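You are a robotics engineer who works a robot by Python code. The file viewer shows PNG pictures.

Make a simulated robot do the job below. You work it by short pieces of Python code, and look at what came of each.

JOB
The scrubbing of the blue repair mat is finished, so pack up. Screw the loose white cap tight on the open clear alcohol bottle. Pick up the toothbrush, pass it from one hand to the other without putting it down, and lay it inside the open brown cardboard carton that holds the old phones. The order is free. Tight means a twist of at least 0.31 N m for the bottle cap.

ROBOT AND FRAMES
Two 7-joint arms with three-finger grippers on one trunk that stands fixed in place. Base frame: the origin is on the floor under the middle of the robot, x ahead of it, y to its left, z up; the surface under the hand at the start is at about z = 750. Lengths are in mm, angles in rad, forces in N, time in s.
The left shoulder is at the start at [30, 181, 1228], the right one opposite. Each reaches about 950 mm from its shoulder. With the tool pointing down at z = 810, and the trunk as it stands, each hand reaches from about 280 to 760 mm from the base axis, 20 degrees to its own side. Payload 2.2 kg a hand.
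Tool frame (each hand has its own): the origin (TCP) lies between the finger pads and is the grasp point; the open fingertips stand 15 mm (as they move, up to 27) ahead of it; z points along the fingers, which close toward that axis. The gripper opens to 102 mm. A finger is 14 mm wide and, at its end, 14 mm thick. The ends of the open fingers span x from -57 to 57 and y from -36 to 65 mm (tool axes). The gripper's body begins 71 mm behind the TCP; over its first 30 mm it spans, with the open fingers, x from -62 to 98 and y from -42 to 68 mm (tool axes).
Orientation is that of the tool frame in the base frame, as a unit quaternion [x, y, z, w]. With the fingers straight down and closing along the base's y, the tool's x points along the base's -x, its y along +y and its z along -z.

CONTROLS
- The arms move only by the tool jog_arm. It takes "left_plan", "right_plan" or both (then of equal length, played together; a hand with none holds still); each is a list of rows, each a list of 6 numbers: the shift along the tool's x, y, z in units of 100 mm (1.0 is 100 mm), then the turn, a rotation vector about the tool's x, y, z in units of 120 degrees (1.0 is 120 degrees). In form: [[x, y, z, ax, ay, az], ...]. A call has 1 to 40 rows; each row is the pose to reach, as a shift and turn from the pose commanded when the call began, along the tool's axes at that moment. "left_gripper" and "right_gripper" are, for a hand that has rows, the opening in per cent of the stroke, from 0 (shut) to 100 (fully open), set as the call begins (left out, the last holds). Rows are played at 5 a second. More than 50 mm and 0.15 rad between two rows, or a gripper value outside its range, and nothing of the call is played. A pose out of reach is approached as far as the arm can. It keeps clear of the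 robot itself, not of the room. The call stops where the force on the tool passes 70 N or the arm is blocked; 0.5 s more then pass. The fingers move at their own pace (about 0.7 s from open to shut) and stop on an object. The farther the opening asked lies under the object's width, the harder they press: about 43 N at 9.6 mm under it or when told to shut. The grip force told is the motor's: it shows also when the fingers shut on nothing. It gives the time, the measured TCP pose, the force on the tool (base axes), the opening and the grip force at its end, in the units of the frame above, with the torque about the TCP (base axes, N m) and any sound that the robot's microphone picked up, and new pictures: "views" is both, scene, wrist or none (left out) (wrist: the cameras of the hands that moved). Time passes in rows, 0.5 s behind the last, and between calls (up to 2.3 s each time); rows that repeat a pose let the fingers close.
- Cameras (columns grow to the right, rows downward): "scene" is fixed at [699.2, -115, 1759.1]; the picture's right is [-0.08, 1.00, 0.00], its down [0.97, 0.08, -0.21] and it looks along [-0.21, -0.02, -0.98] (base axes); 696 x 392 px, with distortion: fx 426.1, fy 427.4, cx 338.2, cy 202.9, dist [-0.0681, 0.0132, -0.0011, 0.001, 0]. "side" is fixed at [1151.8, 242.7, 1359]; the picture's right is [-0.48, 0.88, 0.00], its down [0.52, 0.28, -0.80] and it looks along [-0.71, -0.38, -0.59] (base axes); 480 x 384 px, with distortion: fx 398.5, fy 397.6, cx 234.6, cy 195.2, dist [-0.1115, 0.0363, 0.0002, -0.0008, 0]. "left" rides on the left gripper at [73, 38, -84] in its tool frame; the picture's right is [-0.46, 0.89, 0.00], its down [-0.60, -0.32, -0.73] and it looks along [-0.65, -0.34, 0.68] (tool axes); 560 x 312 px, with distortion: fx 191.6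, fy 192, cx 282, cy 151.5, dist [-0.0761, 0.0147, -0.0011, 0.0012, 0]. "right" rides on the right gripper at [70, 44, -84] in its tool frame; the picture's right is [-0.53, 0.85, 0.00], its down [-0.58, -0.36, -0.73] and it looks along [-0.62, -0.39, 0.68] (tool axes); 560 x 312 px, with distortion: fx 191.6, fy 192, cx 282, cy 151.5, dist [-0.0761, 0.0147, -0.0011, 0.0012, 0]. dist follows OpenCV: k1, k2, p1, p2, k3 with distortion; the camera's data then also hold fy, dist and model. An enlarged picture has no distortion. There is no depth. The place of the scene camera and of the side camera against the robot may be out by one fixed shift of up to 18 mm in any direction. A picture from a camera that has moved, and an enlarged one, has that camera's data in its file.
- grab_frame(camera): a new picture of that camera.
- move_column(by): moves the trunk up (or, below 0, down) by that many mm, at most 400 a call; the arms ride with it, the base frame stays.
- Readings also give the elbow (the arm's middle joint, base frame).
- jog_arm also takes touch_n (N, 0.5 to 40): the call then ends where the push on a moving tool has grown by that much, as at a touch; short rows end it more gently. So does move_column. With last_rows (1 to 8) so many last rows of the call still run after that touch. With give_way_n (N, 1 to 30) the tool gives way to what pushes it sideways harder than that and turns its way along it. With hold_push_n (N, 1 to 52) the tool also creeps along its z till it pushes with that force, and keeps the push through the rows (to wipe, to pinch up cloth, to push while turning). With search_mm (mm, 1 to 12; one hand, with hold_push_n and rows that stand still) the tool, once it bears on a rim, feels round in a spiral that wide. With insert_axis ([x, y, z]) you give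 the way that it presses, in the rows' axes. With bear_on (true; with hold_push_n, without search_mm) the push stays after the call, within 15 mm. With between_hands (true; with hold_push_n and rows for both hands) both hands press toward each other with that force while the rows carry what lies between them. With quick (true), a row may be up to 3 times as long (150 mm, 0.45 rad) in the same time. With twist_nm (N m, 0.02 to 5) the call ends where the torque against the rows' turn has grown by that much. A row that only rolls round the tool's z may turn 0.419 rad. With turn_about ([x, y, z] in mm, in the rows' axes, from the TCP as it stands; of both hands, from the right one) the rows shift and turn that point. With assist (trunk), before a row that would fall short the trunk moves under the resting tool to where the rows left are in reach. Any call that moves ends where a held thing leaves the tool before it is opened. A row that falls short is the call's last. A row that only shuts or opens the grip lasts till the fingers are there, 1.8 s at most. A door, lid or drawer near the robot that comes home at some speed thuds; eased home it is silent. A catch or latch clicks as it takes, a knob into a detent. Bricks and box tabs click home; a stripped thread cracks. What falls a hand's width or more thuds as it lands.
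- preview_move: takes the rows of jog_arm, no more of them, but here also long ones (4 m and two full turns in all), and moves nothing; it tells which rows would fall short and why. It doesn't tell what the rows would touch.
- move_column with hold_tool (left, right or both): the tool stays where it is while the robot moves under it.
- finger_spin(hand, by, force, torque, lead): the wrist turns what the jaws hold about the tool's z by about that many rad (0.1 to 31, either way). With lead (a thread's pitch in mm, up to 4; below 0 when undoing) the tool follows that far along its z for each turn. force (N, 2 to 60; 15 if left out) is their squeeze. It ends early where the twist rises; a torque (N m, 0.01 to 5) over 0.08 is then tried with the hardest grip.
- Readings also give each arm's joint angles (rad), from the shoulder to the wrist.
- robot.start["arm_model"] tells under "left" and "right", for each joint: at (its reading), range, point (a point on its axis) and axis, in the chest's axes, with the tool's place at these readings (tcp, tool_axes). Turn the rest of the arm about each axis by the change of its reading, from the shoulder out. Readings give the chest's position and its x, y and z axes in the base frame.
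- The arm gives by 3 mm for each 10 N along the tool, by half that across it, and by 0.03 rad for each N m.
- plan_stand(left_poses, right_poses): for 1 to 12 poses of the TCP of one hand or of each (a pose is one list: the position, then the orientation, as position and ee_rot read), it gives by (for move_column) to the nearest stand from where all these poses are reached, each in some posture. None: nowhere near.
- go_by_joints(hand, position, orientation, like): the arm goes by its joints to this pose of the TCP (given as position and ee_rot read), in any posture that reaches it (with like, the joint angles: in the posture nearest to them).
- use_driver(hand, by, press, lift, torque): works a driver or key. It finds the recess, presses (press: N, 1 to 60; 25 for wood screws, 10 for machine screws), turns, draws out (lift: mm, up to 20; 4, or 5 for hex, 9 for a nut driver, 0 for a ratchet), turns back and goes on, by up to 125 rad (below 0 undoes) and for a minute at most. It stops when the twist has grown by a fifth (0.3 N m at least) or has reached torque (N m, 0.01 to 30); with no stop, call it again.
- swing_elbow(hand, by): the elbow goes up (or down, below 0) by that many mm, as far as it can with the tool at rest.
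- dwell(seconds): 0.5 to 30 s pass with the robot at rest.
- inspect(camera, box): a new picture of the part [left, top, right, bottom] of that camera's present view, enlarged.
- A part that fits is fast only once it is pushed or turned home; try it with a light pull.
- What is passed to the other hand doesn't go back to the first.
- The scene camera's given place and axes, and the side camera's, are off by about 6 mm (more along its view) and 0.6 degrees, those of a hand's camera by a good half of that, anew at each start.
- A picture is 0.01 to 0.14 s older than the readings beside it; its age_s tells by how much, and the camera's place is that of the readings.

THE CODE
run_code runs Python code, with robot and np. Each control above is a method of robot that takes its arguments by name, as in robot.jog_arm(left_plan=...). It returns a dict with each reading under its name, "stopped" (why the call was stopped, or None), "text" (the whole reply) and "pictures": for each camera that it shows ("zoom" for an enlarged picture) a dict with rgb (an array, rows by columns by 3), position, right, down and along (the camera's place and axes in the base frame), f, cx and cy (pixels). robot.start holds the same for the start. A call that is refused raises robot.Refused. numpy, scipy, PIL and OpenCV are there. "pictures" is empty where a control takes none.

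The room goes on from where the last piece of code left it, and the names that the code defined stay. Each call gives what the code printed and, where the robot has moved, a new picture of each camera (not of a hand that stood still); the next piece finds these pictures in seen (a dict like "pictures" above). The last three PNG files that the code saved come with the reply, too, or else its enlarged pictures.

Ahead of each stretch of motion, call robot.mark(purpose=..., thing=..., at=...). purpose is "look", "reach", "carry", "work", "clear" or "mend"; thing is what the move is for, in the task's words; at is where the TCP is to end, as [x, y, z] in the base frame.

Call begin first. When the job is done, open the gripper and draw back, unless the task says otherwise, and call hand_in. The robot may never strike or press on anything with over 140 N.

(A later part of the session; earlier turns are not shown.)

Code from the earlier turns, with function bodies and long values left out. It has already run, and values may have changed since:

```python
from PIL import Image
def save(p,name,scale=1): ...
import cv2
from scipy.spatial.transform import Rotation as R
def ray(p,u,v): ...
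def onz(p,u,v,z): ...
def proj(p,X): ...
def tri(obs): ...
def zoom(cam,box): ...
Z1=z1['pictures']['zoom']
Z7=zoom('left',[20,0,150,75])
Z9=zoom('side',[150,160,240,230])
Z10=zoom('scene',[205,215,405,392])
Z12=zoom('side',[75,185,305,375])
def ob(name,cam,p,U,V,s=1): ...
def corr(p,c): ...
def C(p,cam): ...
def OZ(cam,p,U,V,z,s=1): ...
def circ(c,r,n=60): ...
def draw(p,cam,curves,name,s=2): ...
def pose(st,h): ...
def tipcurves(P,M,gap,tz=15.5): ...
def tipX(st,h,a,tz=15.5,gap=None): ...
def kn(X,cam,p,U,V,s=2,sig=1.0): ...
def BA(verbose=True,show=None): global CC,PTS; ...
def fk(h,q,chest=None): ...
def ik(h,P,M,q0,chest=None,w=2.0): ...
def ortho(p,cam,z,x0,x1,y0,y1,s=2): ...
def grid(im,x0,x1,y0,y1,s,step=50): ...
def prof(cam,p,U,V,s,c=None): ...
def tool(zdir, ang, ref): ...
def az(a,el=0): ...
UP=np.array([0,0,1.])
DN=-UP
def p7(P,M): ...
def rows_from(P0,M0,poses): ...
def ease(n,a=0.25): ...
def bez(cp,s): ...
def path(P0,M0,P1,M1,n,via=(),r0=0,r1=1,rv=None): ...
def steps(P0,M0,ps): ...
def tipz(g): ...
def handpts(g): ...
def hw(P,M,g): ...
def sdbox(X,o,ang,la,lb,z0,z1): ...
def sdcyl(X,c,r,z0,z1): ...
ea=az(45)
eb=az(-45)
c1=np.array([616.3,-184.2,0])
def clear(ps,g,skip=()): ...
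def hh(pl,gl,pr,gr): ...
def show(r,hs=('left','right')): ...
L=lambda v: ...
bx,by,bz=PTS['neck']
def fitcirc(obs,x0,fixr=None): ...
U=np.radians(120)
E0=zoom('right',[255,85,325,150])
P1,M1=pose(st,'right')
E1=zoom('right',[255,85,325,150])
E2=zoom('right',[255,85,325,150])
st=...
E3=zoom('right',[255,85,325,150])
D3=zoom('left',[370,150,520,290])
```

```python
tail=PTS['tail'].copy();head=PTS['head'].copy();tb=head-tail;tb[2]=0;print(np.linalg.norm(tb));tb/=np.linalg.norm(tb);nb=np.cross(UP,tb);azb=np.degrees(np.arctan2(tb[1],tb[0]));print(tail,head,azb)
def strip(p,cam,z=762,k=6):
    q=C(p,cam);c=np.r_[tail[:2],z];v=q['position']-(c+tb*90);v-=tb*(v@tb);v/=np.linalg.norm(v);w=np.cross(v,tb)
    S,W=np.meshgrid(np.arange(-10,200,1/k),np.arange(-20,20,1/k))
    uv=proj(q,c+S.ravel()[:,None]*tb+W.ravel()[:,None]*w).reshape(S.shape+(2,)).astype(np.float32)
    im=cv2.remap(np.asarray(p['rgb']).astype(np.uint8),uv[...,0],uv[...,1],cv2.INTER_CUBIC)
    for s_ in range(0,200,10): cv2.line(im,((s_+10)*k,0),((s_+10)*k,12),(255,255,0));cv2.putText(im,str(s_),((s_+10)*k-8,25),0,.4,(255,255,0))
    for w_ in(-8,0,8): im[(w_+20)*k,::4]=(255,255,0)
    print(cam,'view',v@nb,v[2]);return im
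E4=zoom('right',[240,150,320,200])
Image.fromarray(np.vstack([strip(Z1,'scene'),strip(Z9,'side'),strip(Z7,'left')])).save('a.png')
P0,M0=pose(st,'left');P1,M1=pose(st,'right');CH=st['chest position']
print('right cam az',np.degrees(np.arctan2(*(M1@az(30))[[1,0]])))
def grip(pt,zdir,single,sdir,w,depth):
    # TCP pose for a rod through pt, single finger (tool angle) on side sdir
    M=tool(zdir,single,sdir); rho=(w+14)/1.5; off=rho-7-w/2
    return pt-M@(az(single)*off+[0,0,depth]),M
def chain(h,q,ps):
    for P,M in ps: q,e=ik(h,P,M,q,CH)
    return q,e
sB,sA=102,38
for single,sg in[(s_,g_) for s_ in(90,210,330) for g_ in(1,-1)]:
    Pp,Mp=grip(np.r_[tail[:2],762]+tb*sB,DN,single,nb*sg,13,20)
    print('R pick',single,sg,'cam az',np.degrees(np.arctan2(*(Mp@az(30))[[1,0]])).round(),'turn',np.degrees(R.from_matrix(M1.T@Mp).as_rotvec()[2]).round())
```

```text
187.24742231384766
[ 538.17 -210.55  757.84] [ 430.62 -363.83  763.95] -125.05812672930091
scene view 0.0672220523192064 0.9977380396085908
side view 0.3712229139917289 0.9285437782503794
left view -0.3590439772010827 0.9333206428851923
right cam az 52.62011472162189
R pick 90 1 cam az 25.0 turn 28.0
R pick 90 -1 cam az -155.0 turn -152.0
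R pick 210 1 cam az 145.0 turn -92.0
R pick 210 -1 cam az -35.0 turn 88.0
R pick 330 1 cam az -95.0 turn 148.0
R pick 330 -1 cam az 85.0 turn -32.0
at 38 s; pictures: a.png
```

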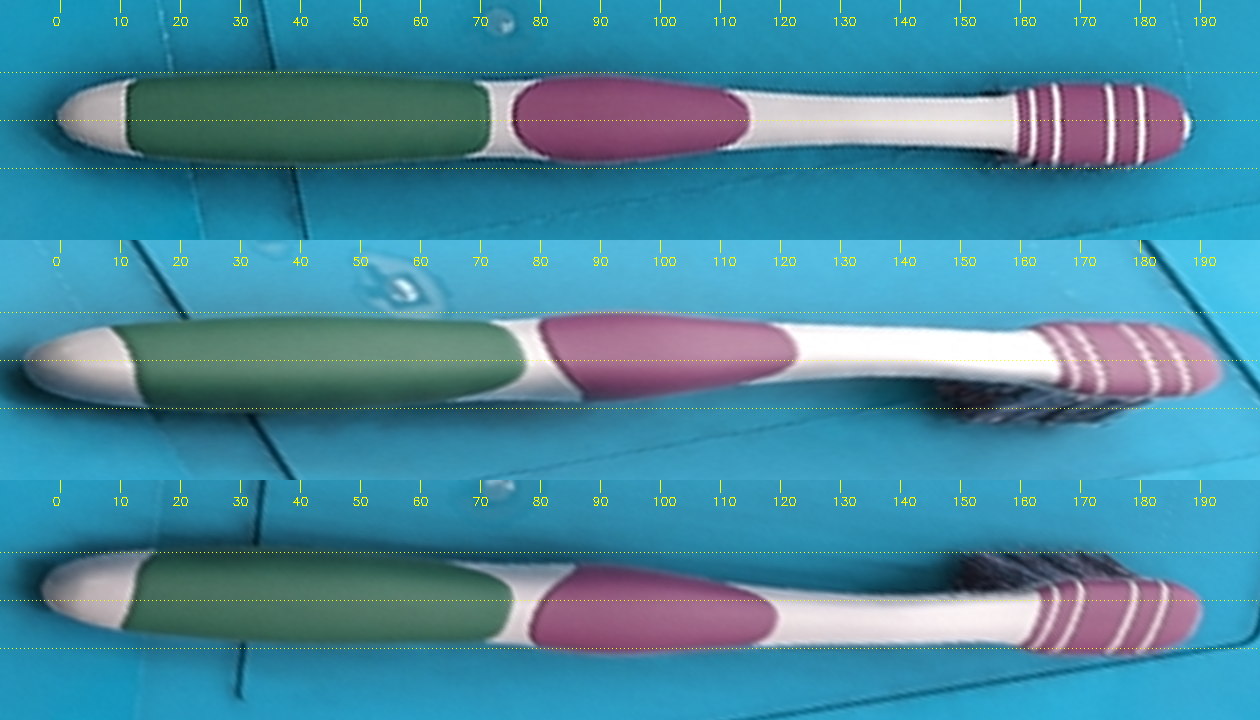

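```python
sB,sA=95,35
def hand_poses(hd,pitch,H,rs,rg,ls,lg):
    t=az(hd+90); zl=az(hd,-pitch); zr=az(hd+180,-(90-pitch))
    n=np.cross(-zr,t)      # same sense as nb at the pick
    Rr=grip(H+t*(sB-sA),zr,rs,n*rg,13.5,18)
    Ll=grip(H,zl,ls,-zr*lg,14,18)
    return Rr,Ll
Gp=c1+ea*62+eb*52+[0,0,770]
qL0=np.array(st['left_joint angles']);qR0=np.array(st['right_joint angles'])
for hd,pitch,H in[(-70,40,np.array([500,-150,930.]))]:
    for rs,rg in[(90,1),(330,-1),(210,-1),(210,1)]:
        Pp,Mp=grip(np.r_[tail[:2],765]+tb*sB,DN,rs,nb*rg,13.5,18)
        q,e=chain('right',qR0,path(P1,M1,Pp,Mp,8)); Rr,_=hand_poses(hd,pitch,H,rs,rg,90,1)
        q2,e2=chain('right',q,path(Pp,Mp,*Rr,14))
        print('R',rs,rg,q,round(e,1),'->',q2,round(e2,1),'turn',np.degrees(R.from_matrix(Mp.T@Rr[1]).magnitude()).round())
    for ls,lg in[(210,-1),(90,1),(330,-1),(210,1),(90,-1),(330,1)]:
        _,Ll=hand_poses(hd,pitch,H,90,1,ls,lg); Pl=grip(Gp,az(-45,-73),ls,eb*lg,14,18)
        q,e=chain('left',qL0,path(P0,M0,*Ll,14));q2,e2=chain('left',q,path(*Ll,*Pl,8))
        print('L',ls,lg,q,round(e,1),'->',q2,round(e2,1),'turn',np.degrees(R.from_matrix(M0.T@Ll[1]).magnitude()).round(),clear([Pl],40))
        print('    hh',[hh([Ll],42,[hand_poses(hd,pitch,H,rs,rg,90,1)[0]],22)[0] for rs,rg in[(90,1),(330,-1),(210,-1),(210,1)]])
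```

```text
R 90 1 [ 0.26  0.34  0.65  1.55 -0.63  0.6   2.45] 0.0 -> [ 0.14  0.6   0.33  1.23  0.29  1.27 -0.57] 0.0 turn 147.0
R 330 -1 [ 0.26  0.4   0.56  1.58 -0.63  0.6   1.4 ] 0.0 -> [ 0.12  0.61  0.26  1.29  0.29  1.26 -1.61] 0.0 turn 147.0
R 210 -1 [ 0.32 -0.09  1.65  0.59 -0.29  0.92  2.99] 27.2 -> [0.12 0.3  1.18 0.42 0.28 1.51 0.56] 0.0 turn 147.0
R 210 1 [ 0.26  0.42  0.5   1.66 -0.66  0.57  0.39] 0.0 -> [ 0.14  0.66  0.19  1.32  0.29  1.26 -2.67] 0.0 turn 147.0
L 210 -1 [-0.37  0.21  0.85  1.53 -1.87 -0.35 -1.56] 0.0 -> [-0.3   1.4  -0.2   1.22 -2.85 -0.44 -0.28] 69.3 turn 86.0 {'table': (-1.1, 0), 'bottle': (43.9, 0), 'case': (20.2, 0), 'wall_near': (-2.0, 0), 'wall_end': (15.7, 0)}
    hh [7.3, 5.4, 5.4, 7.3]
L 90 1 [-0.37 -0.21  1.65  0.85  0.67  0.52 -2.99] 7.7 -> [-0.41  1.25  0.59  0.24 -0.26  0.94 -1.84] 0.0 turn 37.0 {'table': (0.2, 0), 'multi': (42.9, 0), 'bottle': (39.5, 0), 'case': (28.1, 0), 'wall_near': (5.4, 0), 'wall_end': (15.7, 0)}
    hh [11.8, 10.2, 10.2, 11.8]
L 330 -1 [-0.37 -0.1   1.42  1.07  0.87  0.45 -2.17] 0.0 -> [-0.41  1.32  0.42  0.37 -0.26  0.92 -0.78] 0.0 turn 49.0 {'table': (-1.1, 0), 'bottle': (-20.6, 0), 'case': (20.2, 0), 'wall_near': (-2.0, 0), 'wall_end': (15.7, 0)}
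    hh [7.3, 5.4, 5.4, 7.3]
L 210 1 [-0.35  0.07  1.11  1.35  1.12  0.38 -1.41] 0.0 -> [-0.41  1.31  0.24  0.66 -0.29  0.81  0.3 ] 0.0 turn 102.0 {'table': (0.2, 0), 'multi': (42.9, 0), 'bottle': (39.5, 0), 'case': (18.8, 0), 'tin': (2.8, 0), 'wall_near': (5.4, 0), 'wall_end': (15.7, 0)}
    hh [11.8, 10.2, 10.2, 11.8]
L 90 -1 [-0.37  0.27  0.74  1.6   1.35  0.35 -0.59] 0.0 -> [-0.41  1.45 -0.02  0.78 -0.29  0.81  1.35] 0.0 turn 160.0 {'table': (-1.1, 0), 'bottle': (22.8, 0), 'case': (20.2, 0), 'wall_near': (-2.0, 0), 'wall_end': (15.7, 0)}
    hh [7.3, 5.4, 5.4, 7.3]
L 330 1 [-0.82  2.01 -0.44  0.04 -0.58  1.68 -2.99] 326.3 -> [-0.3   1.39 -0.2   1.26 -2.85 -0.41 -1.34] 67.7 turn 142.0 {'table': (0.2, 0), 'multi': (42.9, 0), 'bottle': (39.5, 0), 'case': (28.1, 0), 'tin': (31.3, 0), 'wall_near': (5.4, 0), 'wall_end': (15.7, 0)}
    hh [11.8, 10.2, 10.2, 11.8]
at 38 s; pictures: none, as the robot has not moved
```

```python
def ab(X): return np.array([(X-c1)@ea,(X-c1)@eb]).round(0)
for nm,z,pts in[('dark',762,[(838,385),(740,472),(933,692),(1030,600)]),('gold',770,[(630,403),(538,500),(738,706),(832,605)])]:
    print(nm,[ab(OZ('scene',Z10,*p,z,2)) for p in pts])
print('gold z',tri([(C(Z10,'scene'),630/2,410/2),(C(Z12,'side'),333/2.5,371/2.5)]),tri([(C(Z10,'scene'),825/2,605/2),(C(Z12,'side'),405/2.5,617/2.5)]))
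Gp=c1+ea*62+eb*62+[0,0,771]
for hd,pitch,H in[(-60,45,[500,-160,940]),(-55,45,[500,-160,940]),(-55,50,[500,-160,940]),(-50,45,[510,-160,940]),(-60,50,[500,-130,960])]:
    H=np.array(H,float);print(hd,pitch,H)
    for rs,rg in[(90,1),(330,-1)]:
        Pp,Mp=grip(np.r_[tail[:2],765]+tb*sB,DN,rs,nb*rg,13.5,18)
        q,e=chain('right',qR0,path(P1,M1,Pp,Mp,8)); Rr,Ll=hand_poses(hd,pitch,H,rs,rg,90,1)
        q2,e2=chain('right',q,path(Pp,Mp,*Rr,14));print('  R',q2,round(e2,1),np.degrees(R.from_matrix(Mp.T@Rr[1]).as_rotvec()))
    Pl=grip(Gp,az(-45,-74),90,eb,14,18)
    q,e=chain('left',qL0,path(P0,M0,*Ll,1));q2,e2=chain('left',q,path(*Ll,*Pl,8));print('  L',q,round(e,1),q2,round(e2,1))
print(clear([Pl],34))
```

```text
dark [array([118.,  16.]), array([118.,  82.]), array([263.,  78.]), array([262.,  11.])]
gold [array([ 54., 102.]), array([ 61., 168.]), array([203., 155.]), array([197.,  88.])]
gold z (array([ 730.78, -218.22,  758.07]), [0.805620001972509, 0.8056200019725481]) (array([ 819.04, -109.72,  761.62]), [1.0162560061940589, 1.0162560061940538])
-60 45 [ 500. -160.  940.]
  R [ 0.13  0.7   0.29  1.1   0.29  1.48 -0.68] 0.0 [ -13.24   59.86 -144.52]
  R [ 0.12  0.71  0.23  1.16  0.29  1.47 -1.72] 0.0 [ -58.46   18.47 -144.52]
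  L [-0.47  0.05  1.07  1.4   0.82  0.19 -2.99] 0.1 [-0.42  1.39  0.2   0.55 -0.28  0.89 -1.81] 0.0
-55 45 [ 500. -160.  940.]
  R [ 0.11  0.74  0.27  1.07  0.26  1.53 -0.72] 0.0 [ -10.85   61.7  -148.95]
  R [ 0.1   0.74  0.21  1.13  0.26  1.52 -1.76] 0.0 [ -58.86   21.46 -148.95]
  L [-0.5   0.07  1.01  1.47  0.9   0.09 -2.99] 0.1 [-0.42  1.42  0.13  0.61 -0.28  0.88 -1.81] 0.0
-55 50 [ 500. -160.  940.]
  R [ 0.14  0.78  0.27  1.01  0.31  1.61 -0.73] 0.0 [ -12.     68.25 -146.37]
  R [ 0.13  0.79  0.22  1.08  0.32  1.59 -1.78] 0.0 [ -65.11   23.73 -146.37]
  L [-0.52  0.04  1.09  1.35  0.09  0.21 -2.16] 0.2 [-0.42  1.36  0.34  0.39 -0.27  0.94 -1.83] 0.0
-50 45 [ 510. -160.  940.]
  R [ 0.09  0.82  0.23  0.99  0.23  1.61 -0.75] 0.0 [  -8.33   63.52 -153.36]
  R [ 0.08  0.82  0.18  1.06  0.23  1.6  -1.79] 0.0 [ -59.18   24.55 -153.36]
  L [-0.52  0.13  0.95  1.51  0.98  0.01 -2.99] 0.1 [-0.42  1.61 -0.3   0.88 -0.29  0.85 -1.8 ] 0.0
-60 50 [ 500. -130.  960.]
  R [ 0.1   0.71  0.3   1.07  0.37  1.53 -0.65] 0.0 [ -14.65   66.24 -142.06]
  R [ 0.09  0.72  0.24  1.13  0.37  1.52 -1.7 ] 0.0 [ -64.69   20.43 -142.06]
  L [-0.45  0.07  0.9   1.51  0.37  0.27 -2.56] 0.1 [-0.42  1.38  0.27  0.48 -0.27  0.91 -1.82] 0.0
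{'table': (1.8, 0), 'case': (39.9, 0), 'wall_near': (17.0, 0), 'wall_end': (18.3, 0)}
at 38 s; pictures: none, as the robot has not moved
```

```python
for H in([500,-60,980],[520,-120,990]):
  for hd,pitch in[(-85,45),(-75,45),(-80,55),(-70,55),(-60,55),(-70,62)]:
    H=np.array(H,float)
    Pp,Mp=grip(np.r_[tail[:2],765]+tb*sB,DN,330,-nb,13.5,18)
    q,e=chain('right',qR0,path(P1,M1,Pp,Mp,4)); Rr,Ll=hand_poses(hd,pitch,H,330,-1,90,1)
    q2,e2=chain('right',q,path(Pp,Mp,*Rr,8))
    q,e=chain('left',np.r_[0,.6,.3,1.2,.6,.9,-2.8],[Ll]);print(H,hd,pitch,'L',q,round(e,1),'R',q2,round(e2,1))
```

```text
[500. -60. 980.] -85 45 L [-0.23 -0.27  1.65  0.65  0.42  1.01 -2.99] 15.9 R [ 0.02  0.44  0.38  1.38  0.49  1.08 -1.41] 0.0
[500. -60. 980.] -75 45 L [-0.22 -0.4   1.65  0.85  0.49  0.82 -2.99] 0.7 R [-0.    0.54  0.33  1.29  0.44  1.22 -1.47] 0.0
[500. -60. 980.] -80 55 L [-0.29  0.26  0.47  1.66  0.37  0.62 -2.99] 0.0 R [ 0.07  0.49  0.45  1.24  0.62  1.24 -1.56] 0.0
[500. -60. 980.] -70 55 L [-0.32  0.21  0.48  1.74  0.34  0.48 -2.8 ] 0.0 R [ 0.04  0.61  0.37  1.16  0.55  1.39 -1.59] 0.0
[500. -60. 980.] -60 55 L [-0.36  0.18  0.48  1.81  0.22  0.35 -2.51] 0.1 R [ 0.    0.73  0.3   1.07  0.49  1.53 -1.63] 0.0
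[500. -60. 980.] -70 62 L [-0.37  0.24  0.46  1.68  0.09  0.57 -2.52] 0.0 R [ 0.08  0.63  0.43  1.09  0.64  1.46 -1.64] 0.0
[ 520. -120.  990.] -85 45 L [-0.31 -0.11  1.64  0.47  0.47  0.99 -2.99] 0.3 R [ 0.11  0.5   0.3   1.29  0.45  1.21 -1.43] 0.0
[ 520. -120.  990.] -75 45 L [-0.34 -0.04  1.17  1.12  0.56  0.64 -2.99] 0.2 R [ 0.08  0.6   0.25  1.2   0.4   1.34 -1.5 ] 0.0
[ 520. -120.  990.] -80 55 L [-0.39  0.37  0.44  1.54  0.34  0.63 -2.85] 0.0 R [ 0.16  0.56  0.35  1.17  0.57  1.37 -1.56] 0.0
[ 520. -120.  990.] -70 55 L [-0.42  0.33  0.45  1.61  0.27  0.49 -2.63] 0.0 R [ 0.13  0.68  0.28  1.07  0.51  1.52 -1.6 ] 0.0
[ 520. -120.  990.] -60 55 L [-0.46  0.29  0.48  1.66  0.11  0.37 -2.3 ] 0.1 R [ 0.08  0.8   0.21  0.98  0.45  1.66 -1.65] 0.0
[ 520. -120.  990.] -70 62 L [-0.47  0.36  0.44  1.53  0.05  0.61 -2.39] 0.0 R [ 0.16  0.72  0.32  1.01  0.6   1.59 -1.63] 0.0
at 38 s; pictures: none, as the robot has not moved
```

```python
hd,pitch,H=-72,53,np.array([495,-120,980.])
Rr,Ll=hand_poses(hd,pitch,H,330,-1,90,1)
P0,M0=pose(st,'left');P1,M1=pose(st,'right')
Pp,Mp=grip(np.r_[tail[:2],765]+tb*sB,DN,330,-nb,13.5,18)
Rpre=Pp+[0,0,35]+nb*1.5
n=22
back=P0-M0[:,2]*60+[1.5,0,4]
Lw=np.array([650,70,960.]);Mw=M0@R.from_rotvec(0.4*R.from_matrix(M0.T@Ll[1]).as_rotvec()).as_matrix()
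pl=path(P0,M0,Lw,Mw,n,via=[back,back-M0[:,2]*30,back-M0[:,2]*50+[0,0,25]],r0=0.4)
pr=path(P1,M1,Rpre,Mp,n,via=[P1+[0,0,60],P1+[0,0,70],Rpre+[0,0,200]],r0=0.25)
print(steps(P0,M0,pl),clear(pl,84),clear(pl[4:],84),steps(P1,M1,pr),clear(pr,41),hh(pl,84,pr,41))
rl=[[0]*6]+rows_from(P0,M0,pl);rr=[[0]*6]+rows_from(P1,M1,pr)
pv=robot.preview_move(left_plan=rl,right_plan=rr)['text'];print(pv)
ok=min(v[0] for v in clear(pl,84).values())>0.5 and min(v[0] for v in clear(pr,41).values())>2
if ok and 'every row' in pv:
    robot.mark(purpose='clear',thing='white cap and alcohol bottle',at=L(P1))
    st=robot.jog_arm(left_plan=rl[:1],right_plan=rr[:1],left_gripper=84,right_gripper=41);show(st)
    if st['stopped'] is None and st['left_finger_gap']>81 and st['right_finger_gap']>37:
        robot.mark(purpose='reach',thing='toothbrush',at=L(Rpre))
        st=robot.jog_arm(left_plan=rl[1:],right_plan=rr[1:]);show(st)
        P1,M1=pose(st,'right');print(Rpre,np.degrees(R.from_matrix(Mp.T@M1).as_rotvec()))
        F1=zoom('side',[183,195,250,285]);F2=zoom('right',[150,20,430,180]);F3=zoom('side',[140,140,220,220])
        cur=[circ([bx,by,z],r) for z,r in[(942.5,14.5),(927.5,14.5),(890,28),(830,28)]]
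        ax=np.array([np.r_[tail[:2],z]+tb*s_ for s_,z in[(0,758),(40,761.3),(95,765),(140,766.5),(187,765)]])
        cu=[ax,ax[2:3]]+tipcurves(P1,M1,42,26)
        draw(F1,'side',cur,'a.png');draw(F2,'right',cu,'b.png');draw(F3,'side',cu,'c.png')
```

```text
(np.float64(12.9), 0.032) {'ficha': (5.2, 0), 'multi': (4.5, 0), 'bottle': (-1.3, 0), 'case': (32.7, 0), 'tin': (31.6, 0), 'wall_near': (14.2, 0)} {'ficha': (8.7, 0), 'multi': (13.8, 0), 'bottle': (0.6, 0), 'wall_near': (35.2, 0)} (np.float64(39.4), 0.047) {'table': (35.3, 21), 'bottle': (3.8, 0)} (21.4, 0)
every row is in reach
at 38 s; pictures: scene, side
```

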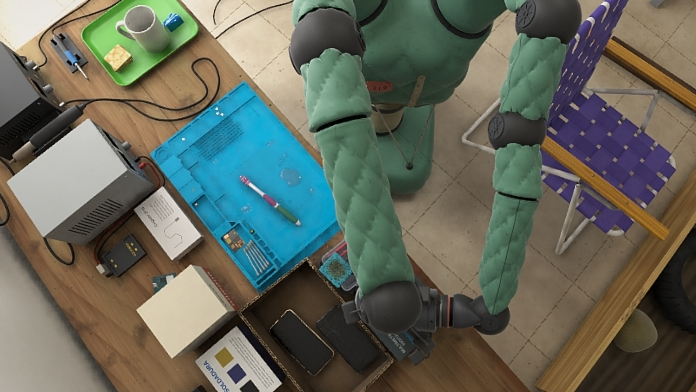

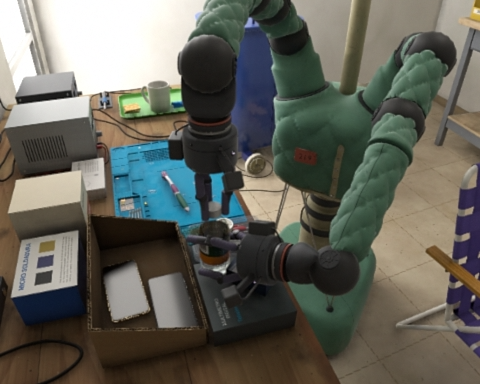

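```python
print(clear([(P0,M0)],73.4)['bottle'])
robot.mark(purpose='clear',thing='white cap and alcohol bottle',at=L(P1))
st=robot.jog_arm(left_plan=rl[:1],right_plan=rr[:1],left_gripper=85,right_gripper=41);show(st)
if st['stopped'] is None and st['left_finger_gap']>81 and st['right_finger_gap']>37:
    robot.mark(purpose='reach',thing='toothbrush',at=L(Rpre))
    st=robot.jog_arm(left_plan=rl[1:],right_plan=rr[1:]);show(st)
    P1,M1=pose(st,'right');print(Rpre,np.degrees(R.from_matrix(Mp.T@M1).as_rotvec()))
    F1=zoom('side',[183,195,250,285]);F2=zoom('right',[190,10,390,160]);F3=zoom('side',[140,140,220,220])
    cur=[circ([bx,by,z],r) for z,r in[(942.5,14.5),(927.5,14.5),(890,28),(830,28)]]
    ax=np.array([np.r_[tail[:2],z]+tb*s_ for s_,z in[(0,758),(40,761.3),(95,765),(140,766.5),(187,765)]])
    cu=[ax,ax[2:3]]+tipcurves(P1,M1,42,26)[:-1]
    draw(F1,'side',cur,'a.png');draw(F2,'right',cu,'b.png');draw(F3,'side',cu,'c.png')
```

```text
(-3.9, 0)
t 38.8 stopped: None
left_position: [707.0, -39.6, 852.4]
left_ee_rot: [0.763, 0.211, -0.161, 0.589]
left_ft_force: [-1.0, 1.0, 0.2]
left_mean force: [0.47, -0.17, 0.05]
left_wrist_torque: [0.0, -0.01, -0.02]
left_finger_gap: 84.8
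left_finger_force: 0.1
left_joint angles: [0.077, 1.253, 0.642, 0.099, 0.986, 1.388, -3.004]
left_elbow: [371.8, 192.1, 1022.7]
right_position: [695.5, -40.6, 958.3]
right_ee_rot: [0.751, 0.66, -0.002, -0.002]
right_ft_force: [0.1, 1.1, -0.4]
right_mean force: [-0.05, -0.04, -0.22]
right_wrist_torque: [-0.01, 0.0, -0.03]
right_finger_gap: 39.4
right_finger_force: 0.1
right_joint angles: [-0.257, 1.002, 0.155, 0.742, -0.346, 1.349, 2.051]
right_elbow: [363.3, -146.8, 1232.3]
left joints allow a turn about the tool's z of: [0.0, -6.109]
right joints allow a turn about the tool's z of: [0.873, -5.061]
trunk travel left (down, up): [-153.0, 387.0]
chest position: [4.3, 0.2, 1066.9]
t 43.6 stopped: None
left_position: [648.4, 68.7, 962.3]
left_ee_rot: [0.848, 0.192, -0.077, 0.487]
left_ft_force: [-0.1, 0.0, -0.4]
left_wrist_torque: [-0.02, 0.03, 0.01]
left_finger_gap: 84.8
left_finger_force: 0.0
left_joint angles: [0.124, 0.464, 1.232, 0.173, 0.703, 1.361, -3.018]
left_elbow: [292.8, 245.5, 1159.2]
right_position: [490.5, -293.2, 815.6]
right_ee_rot: [0.537, 0.843, 0.004, 0.0]
right_ft_force: [0.0, 0.0, 0.5]
right_wrist_torque: [-0.02, 0.01, 0.0]
right_finger_gap: 39.4
right_finger_force: 0.0
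right_joint angles: [0.244, 0.312, 0.569, 1.6, -0.572, 0.648, 1.349]
right_elbow: [248.4, -327.1, 1303.1]
left joints allow a turn about the tool's z of: [0.0, -6.109]
right joints allow a turn about the tool's z of: [1.745, -4.363]
trunk travel left (down, up): [-153.0, 387.0]
chest position: [4.0, -0.9, 1066.6]
[ 488.59 -291.81  818.  ] [-0.39  0.25 -0.06]
at 44 s; pictures: scene, right, left, side, a.png, b.png, c.png
```

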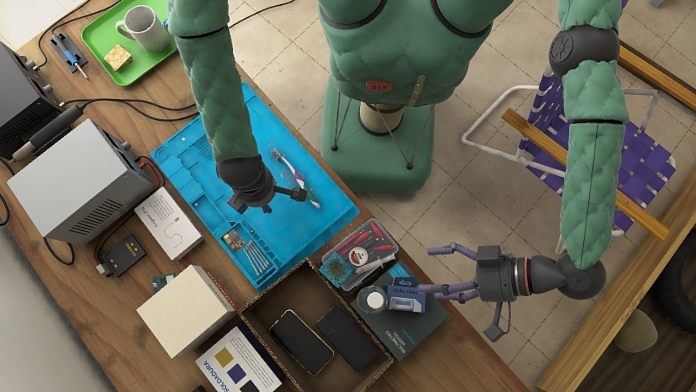

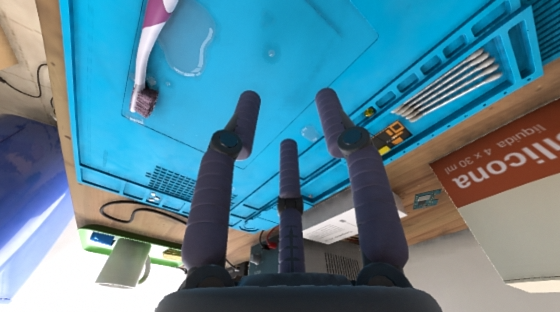

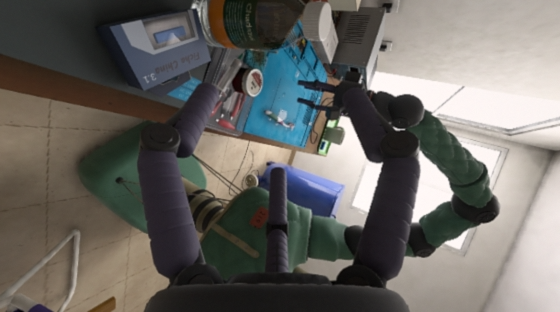

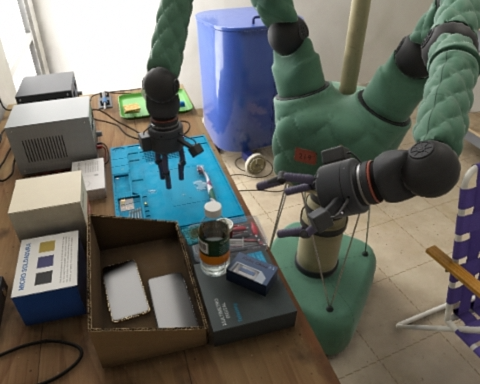

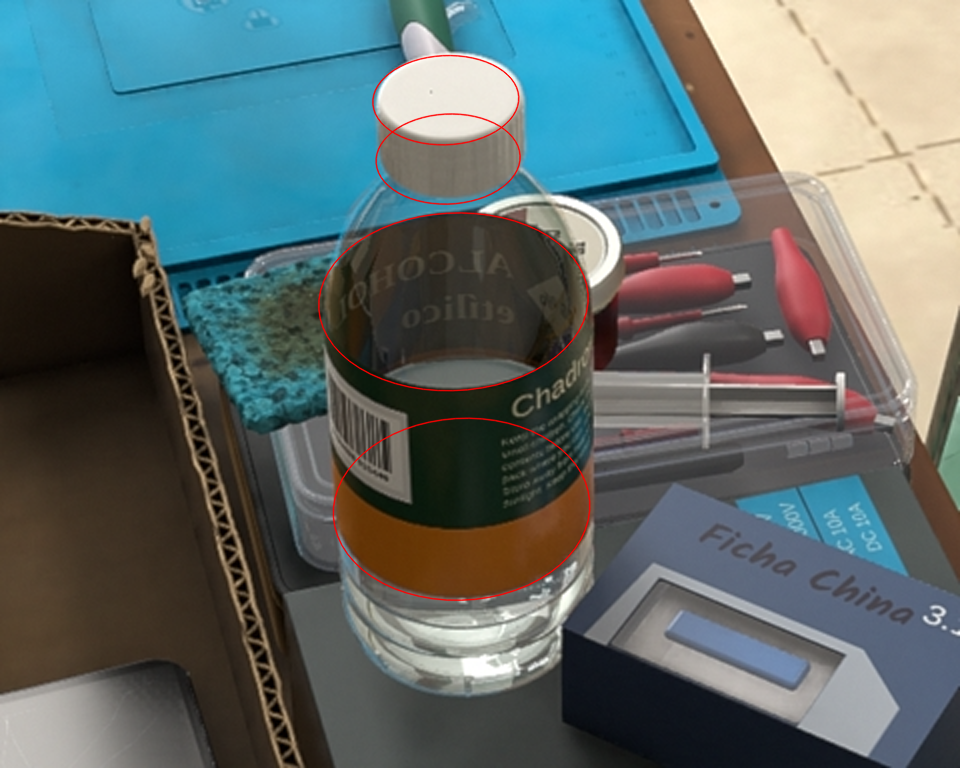

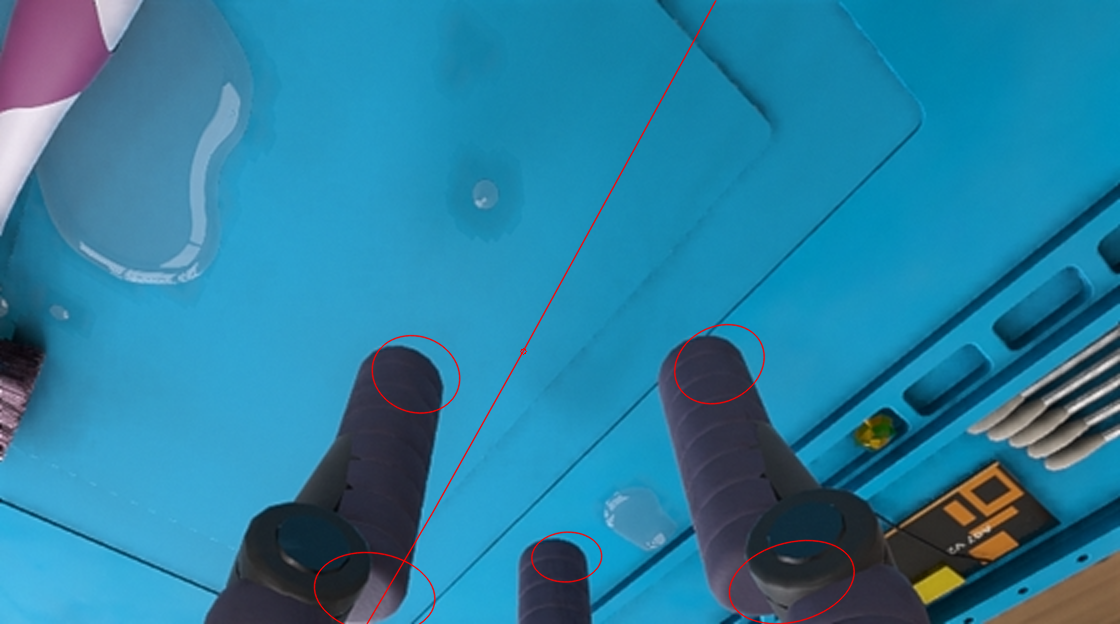

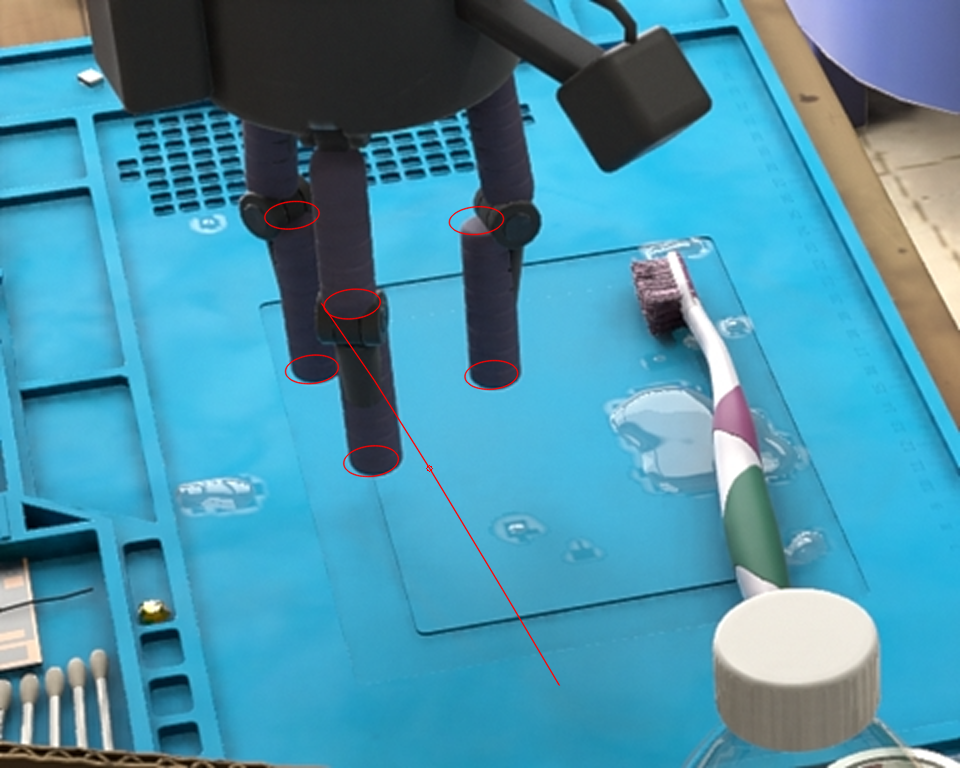

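```python
H1=zoom('scene',[250,138,345,218]);H2=zoom('side',[175,155,245,215]);H3=zoom('right',[90,0,240,130]);H4=zoom('left',[250,90,320,145])
save(H1,'a.png',2);save(H2,'b.png',2)
Image.fromarray(np.vstack([cv2.resize(np.asarray(p['rgb']).astype(np.uint8),None,fx=2,fy=2,interpolation=cv2.INTER_CUBIC) for p in(H3,H4)])).save('c.png')
```

```text
at 44 s; pictures: a.png, b.png, c.png
```

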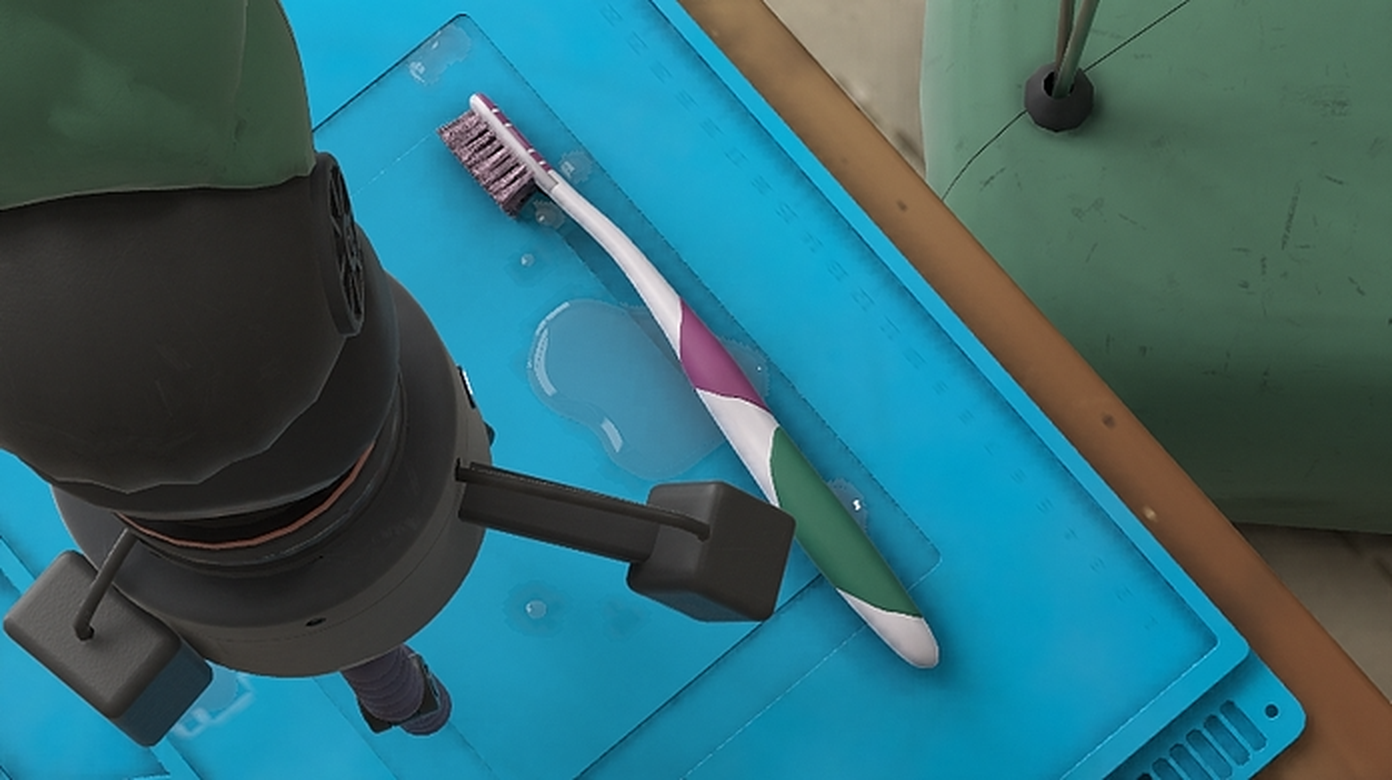

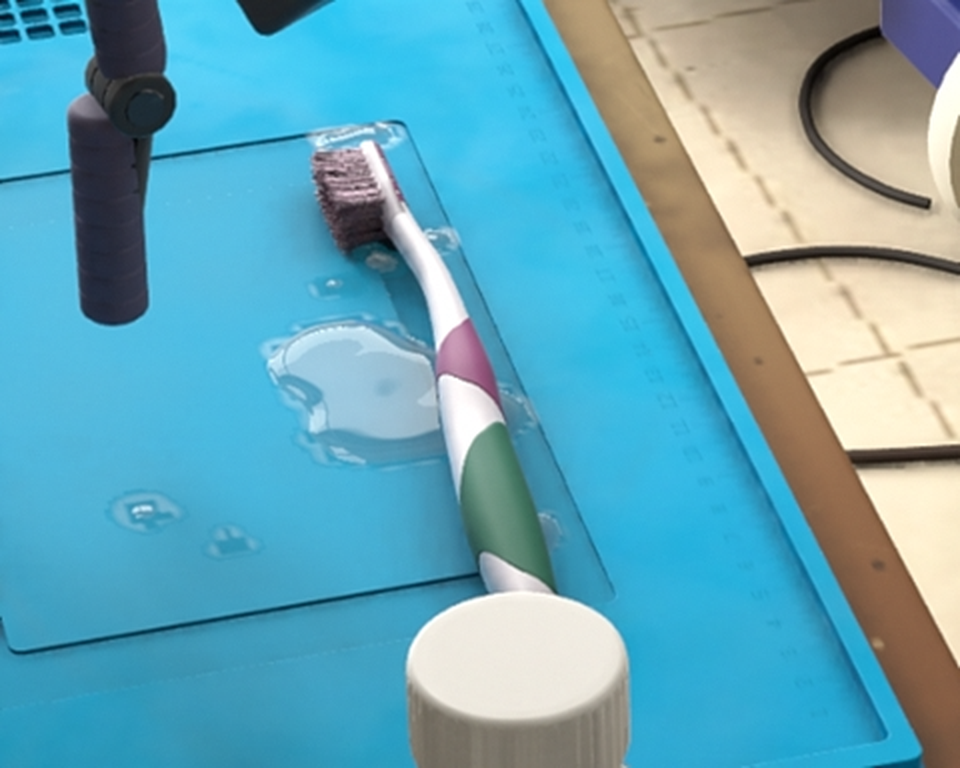

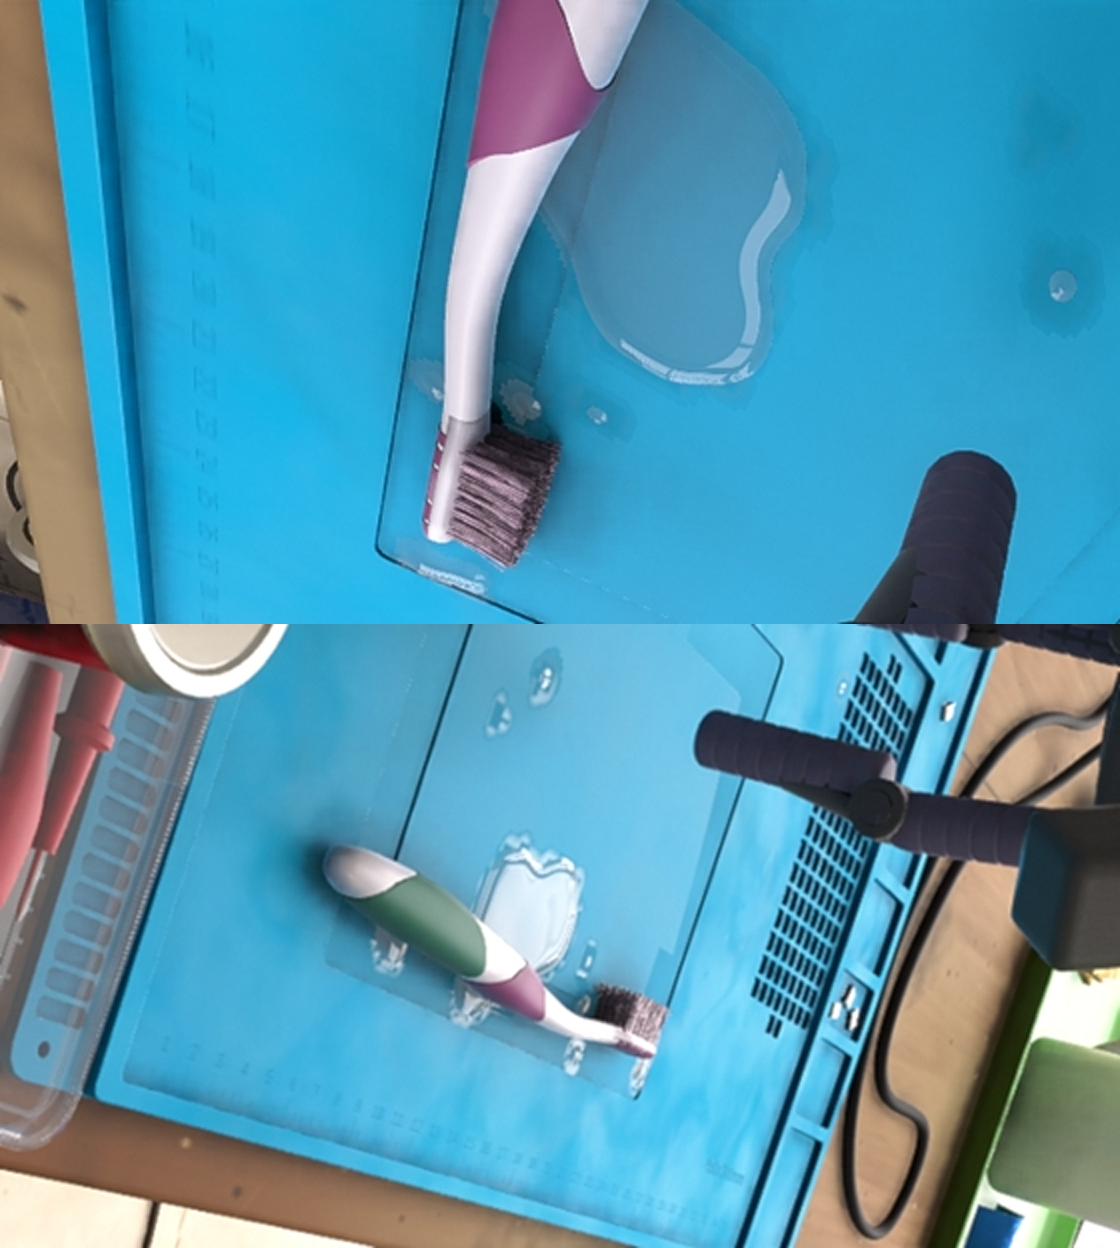

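```python
def T3(*o): return tri([(C(p,c),(U+.5)/2-.5,(V+.5)/2-.5) for c,p,U,V in o])
print('head',T3(('scene',H1,477,100),('side',H2,368,147),('right',H3,437,534)),'earlier',OZ('side',F3,673,256,760,2),OZ('side',H2,368,147,760,2))
print('pink corner',T3(('scene',H1,697,389),('side',H2,440,374),('right',H3,600,88)))
print('green corner',T3(('scene',H1,779,427),('side',H2,500,422)))
print('tail',T3(('scene',H1,931,664),('left',H4,334,862-624)))
print('mat',T3(('scene',H1,536,607),('side',H2,146,511),('right',H3,1062,286)),T3(('scene',H1,527,260),('side',H2,333,287),('right',H3,597,415)))
edges=[((851,607),(905,590)),((800,543),(836,503)),((757,480),(795,449)),((719,424),(755,392)),((697,391),(733,362)),((678,354),(703,327)),((655,313),(676,293)),((610,255),(628,238))]
for a,b in edges:
    A_,B_=OZ('scene',H1,*a,760,2),OZ('scene',H1,*b,760,2); m=(A_+B_)/2
    print(m,round(np.linalg.norm(A_-B_),1),round(np.linalg.norm(m-OZ('scene',H1,931,666,760,2)),1))
tail=OZ('scene',H1,931,666,760,2);tb=OZ('scene',H1,690,340,760,2)-tail;tb/=np.linalg.norm(tb);nb=np.cross(UP,tb);print(tail,np.degrees(np.arctan2(tb[1],tb[0])))
Image.fromarray(np.vstack([strip(H1,'scene',760),strip(H2,'side',760),strip(H3,'right',760),strip(H4,'left',760)])).save('a.png')
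```

```text
head (array([ 353.92, -289.15,  761.65]), [0.31949926627954933, 0.813767608607816, 1.075679170598364]) earlier [ 354.45 -292.89  760.  ] [ 352.95 -289.71  760.  ]
pink corner (array([ 424.53, -227.59,  762.98]), [0.6353187973468944, 0.5269822815746577, 0.9013770710376037])
green corner (array([ 433.68, -206.53,  763.79]), [0.48737798334088944, 0.48737798334096605])
tail (array([ 488.21, -163.93,  760.89]), [1.11754786437212, 1.1175478643721206])
mat (array([ 479.73, -263.31,  751.39]), [0.46353612966001095, 0.3818508085278955, 0.8149845255670543]) (array([ 391.1 , -274.73,  750.95]), [0.7479165698990339, 0.8011111062455148, 1.321650913510172])
[ 473.68 -178.72  760.  ] 13.8 21.2
[ 455.87 -194.89  760.  ] 13.3 45.3
[ 441.91 -206.42  760.  ] 12.1 63.4
[ 428.31 -217.23  760.  ] 11.9 80.7
[ 420.7  -223.35  760.  ] 11.4 90.5
[ 411.95 -230.22  760.  ] 9.2 101.6
[ 402.8  -237.26  760.  ] 7.2 113.2
[ 389.1  -250.12  760.  ] 6.2 131.9
[ 489.48 -164.53  760.  ] -139.7087419234182
scene view 0.08827969482032383 0.9960957260637305
side view 0.18721096349465235 0.9823197316288643
right view 0.2829427924888758 0.9591367870009975
left view -0.30415598295224444 0.9526222430923781
at 44 s; pictures: a.png
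```

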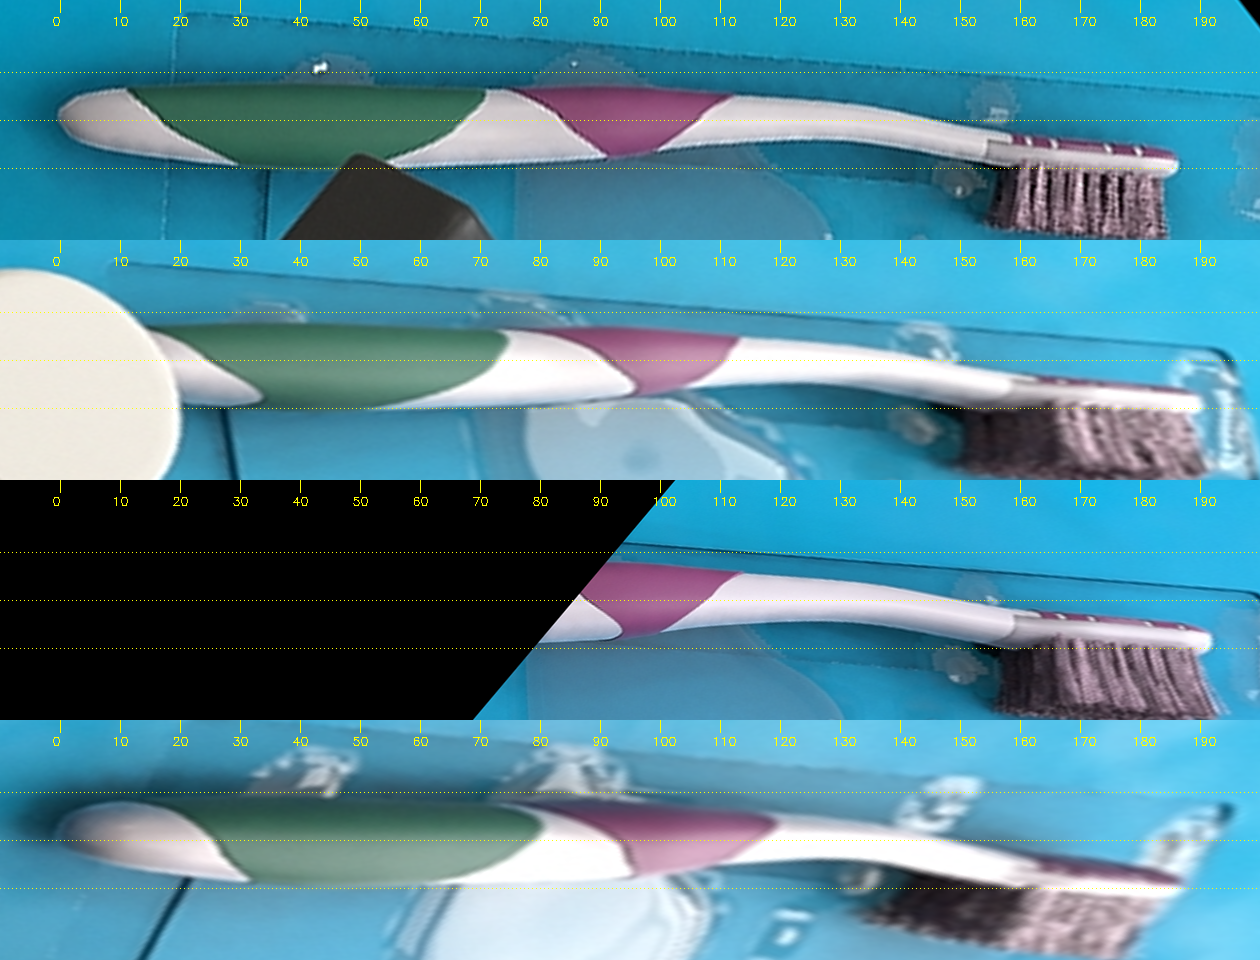

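```python
sB,sA=90,33
azb=np.degrees(np.arctan2(tb[1],tb[0]))
nb2=az(azb-4+90)
Bpt=np.r_[tail[:2],759.5]+tb*sB
Pp,Mp=grip(Bpt,DN,330,-nb2,11,20)
Rpre=Pp+[0,0,20]+nb2*0.8
P1,M1=pose(st,'right')
pr=path(P1,M1,Rpre,Mp,8,via=[Rpre+[0,0,18]])
print(steps(P1,M1,pr))
robot.mark(purpose='reach',thing='toothbrush',at=L(Rpre))
st=robot.jog_arm(right_plan=rows_from(P1,M1,pr));show(st,('right',))
P1,M1=pose(st,'right');print(Rpre,np.degrees(R.from_matrix(Mp.T@M1).as_rotvec()))
F2=zoom('right',[200,30,380,180]);F3=zoom('side',[170,145,250,220]);H4=zoom('left',[250,90,320,145])
ax=np.array([np.r_[tail[:2],759.5]+tb*s_ for s_ in(0,40,sB,140)])
cu=[ax,ax[2:3]]+tipcurves(P1,M1,42,26)[:-1:2]
draw(H4,'left',cu,'a.png');draw(F2,'right',cu,'b.png');draw(F3,'side',cu,'c.png')
```

```text
(np.float64(23.6), 0.054)
t 46.0 stopped: None
right_position: [422.9, -227.5, 798.9]
right_ee_rot: [0.666, 0.746, -0.001, 0.001]
right_ft_force: [-0.3, -0.2, -0.4]
right_wrist_torque: [0.02, 0.01, 0.0]
right_finger_gap: 39.4
right_finger_force: 0.1
right_joint angles: [0.141, 0.147, 0.78, 1.731, -0.716, 0.545, 1.946]
right_elbow: [227.7, -299.0, 1310.7]
right joints allow a turn about the tool's z of: [1.222, -5.061]
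trunk travel left (down, up): [-153.0, 387.0]
chest position: [3.8, -0.7, 1066.6]
[ 423.77 -226.73  799.5 ] [ 0.01 -0.16 -0.19]
at 46 s; pictures: scene, right, side, a.png, b.png, c.png
```

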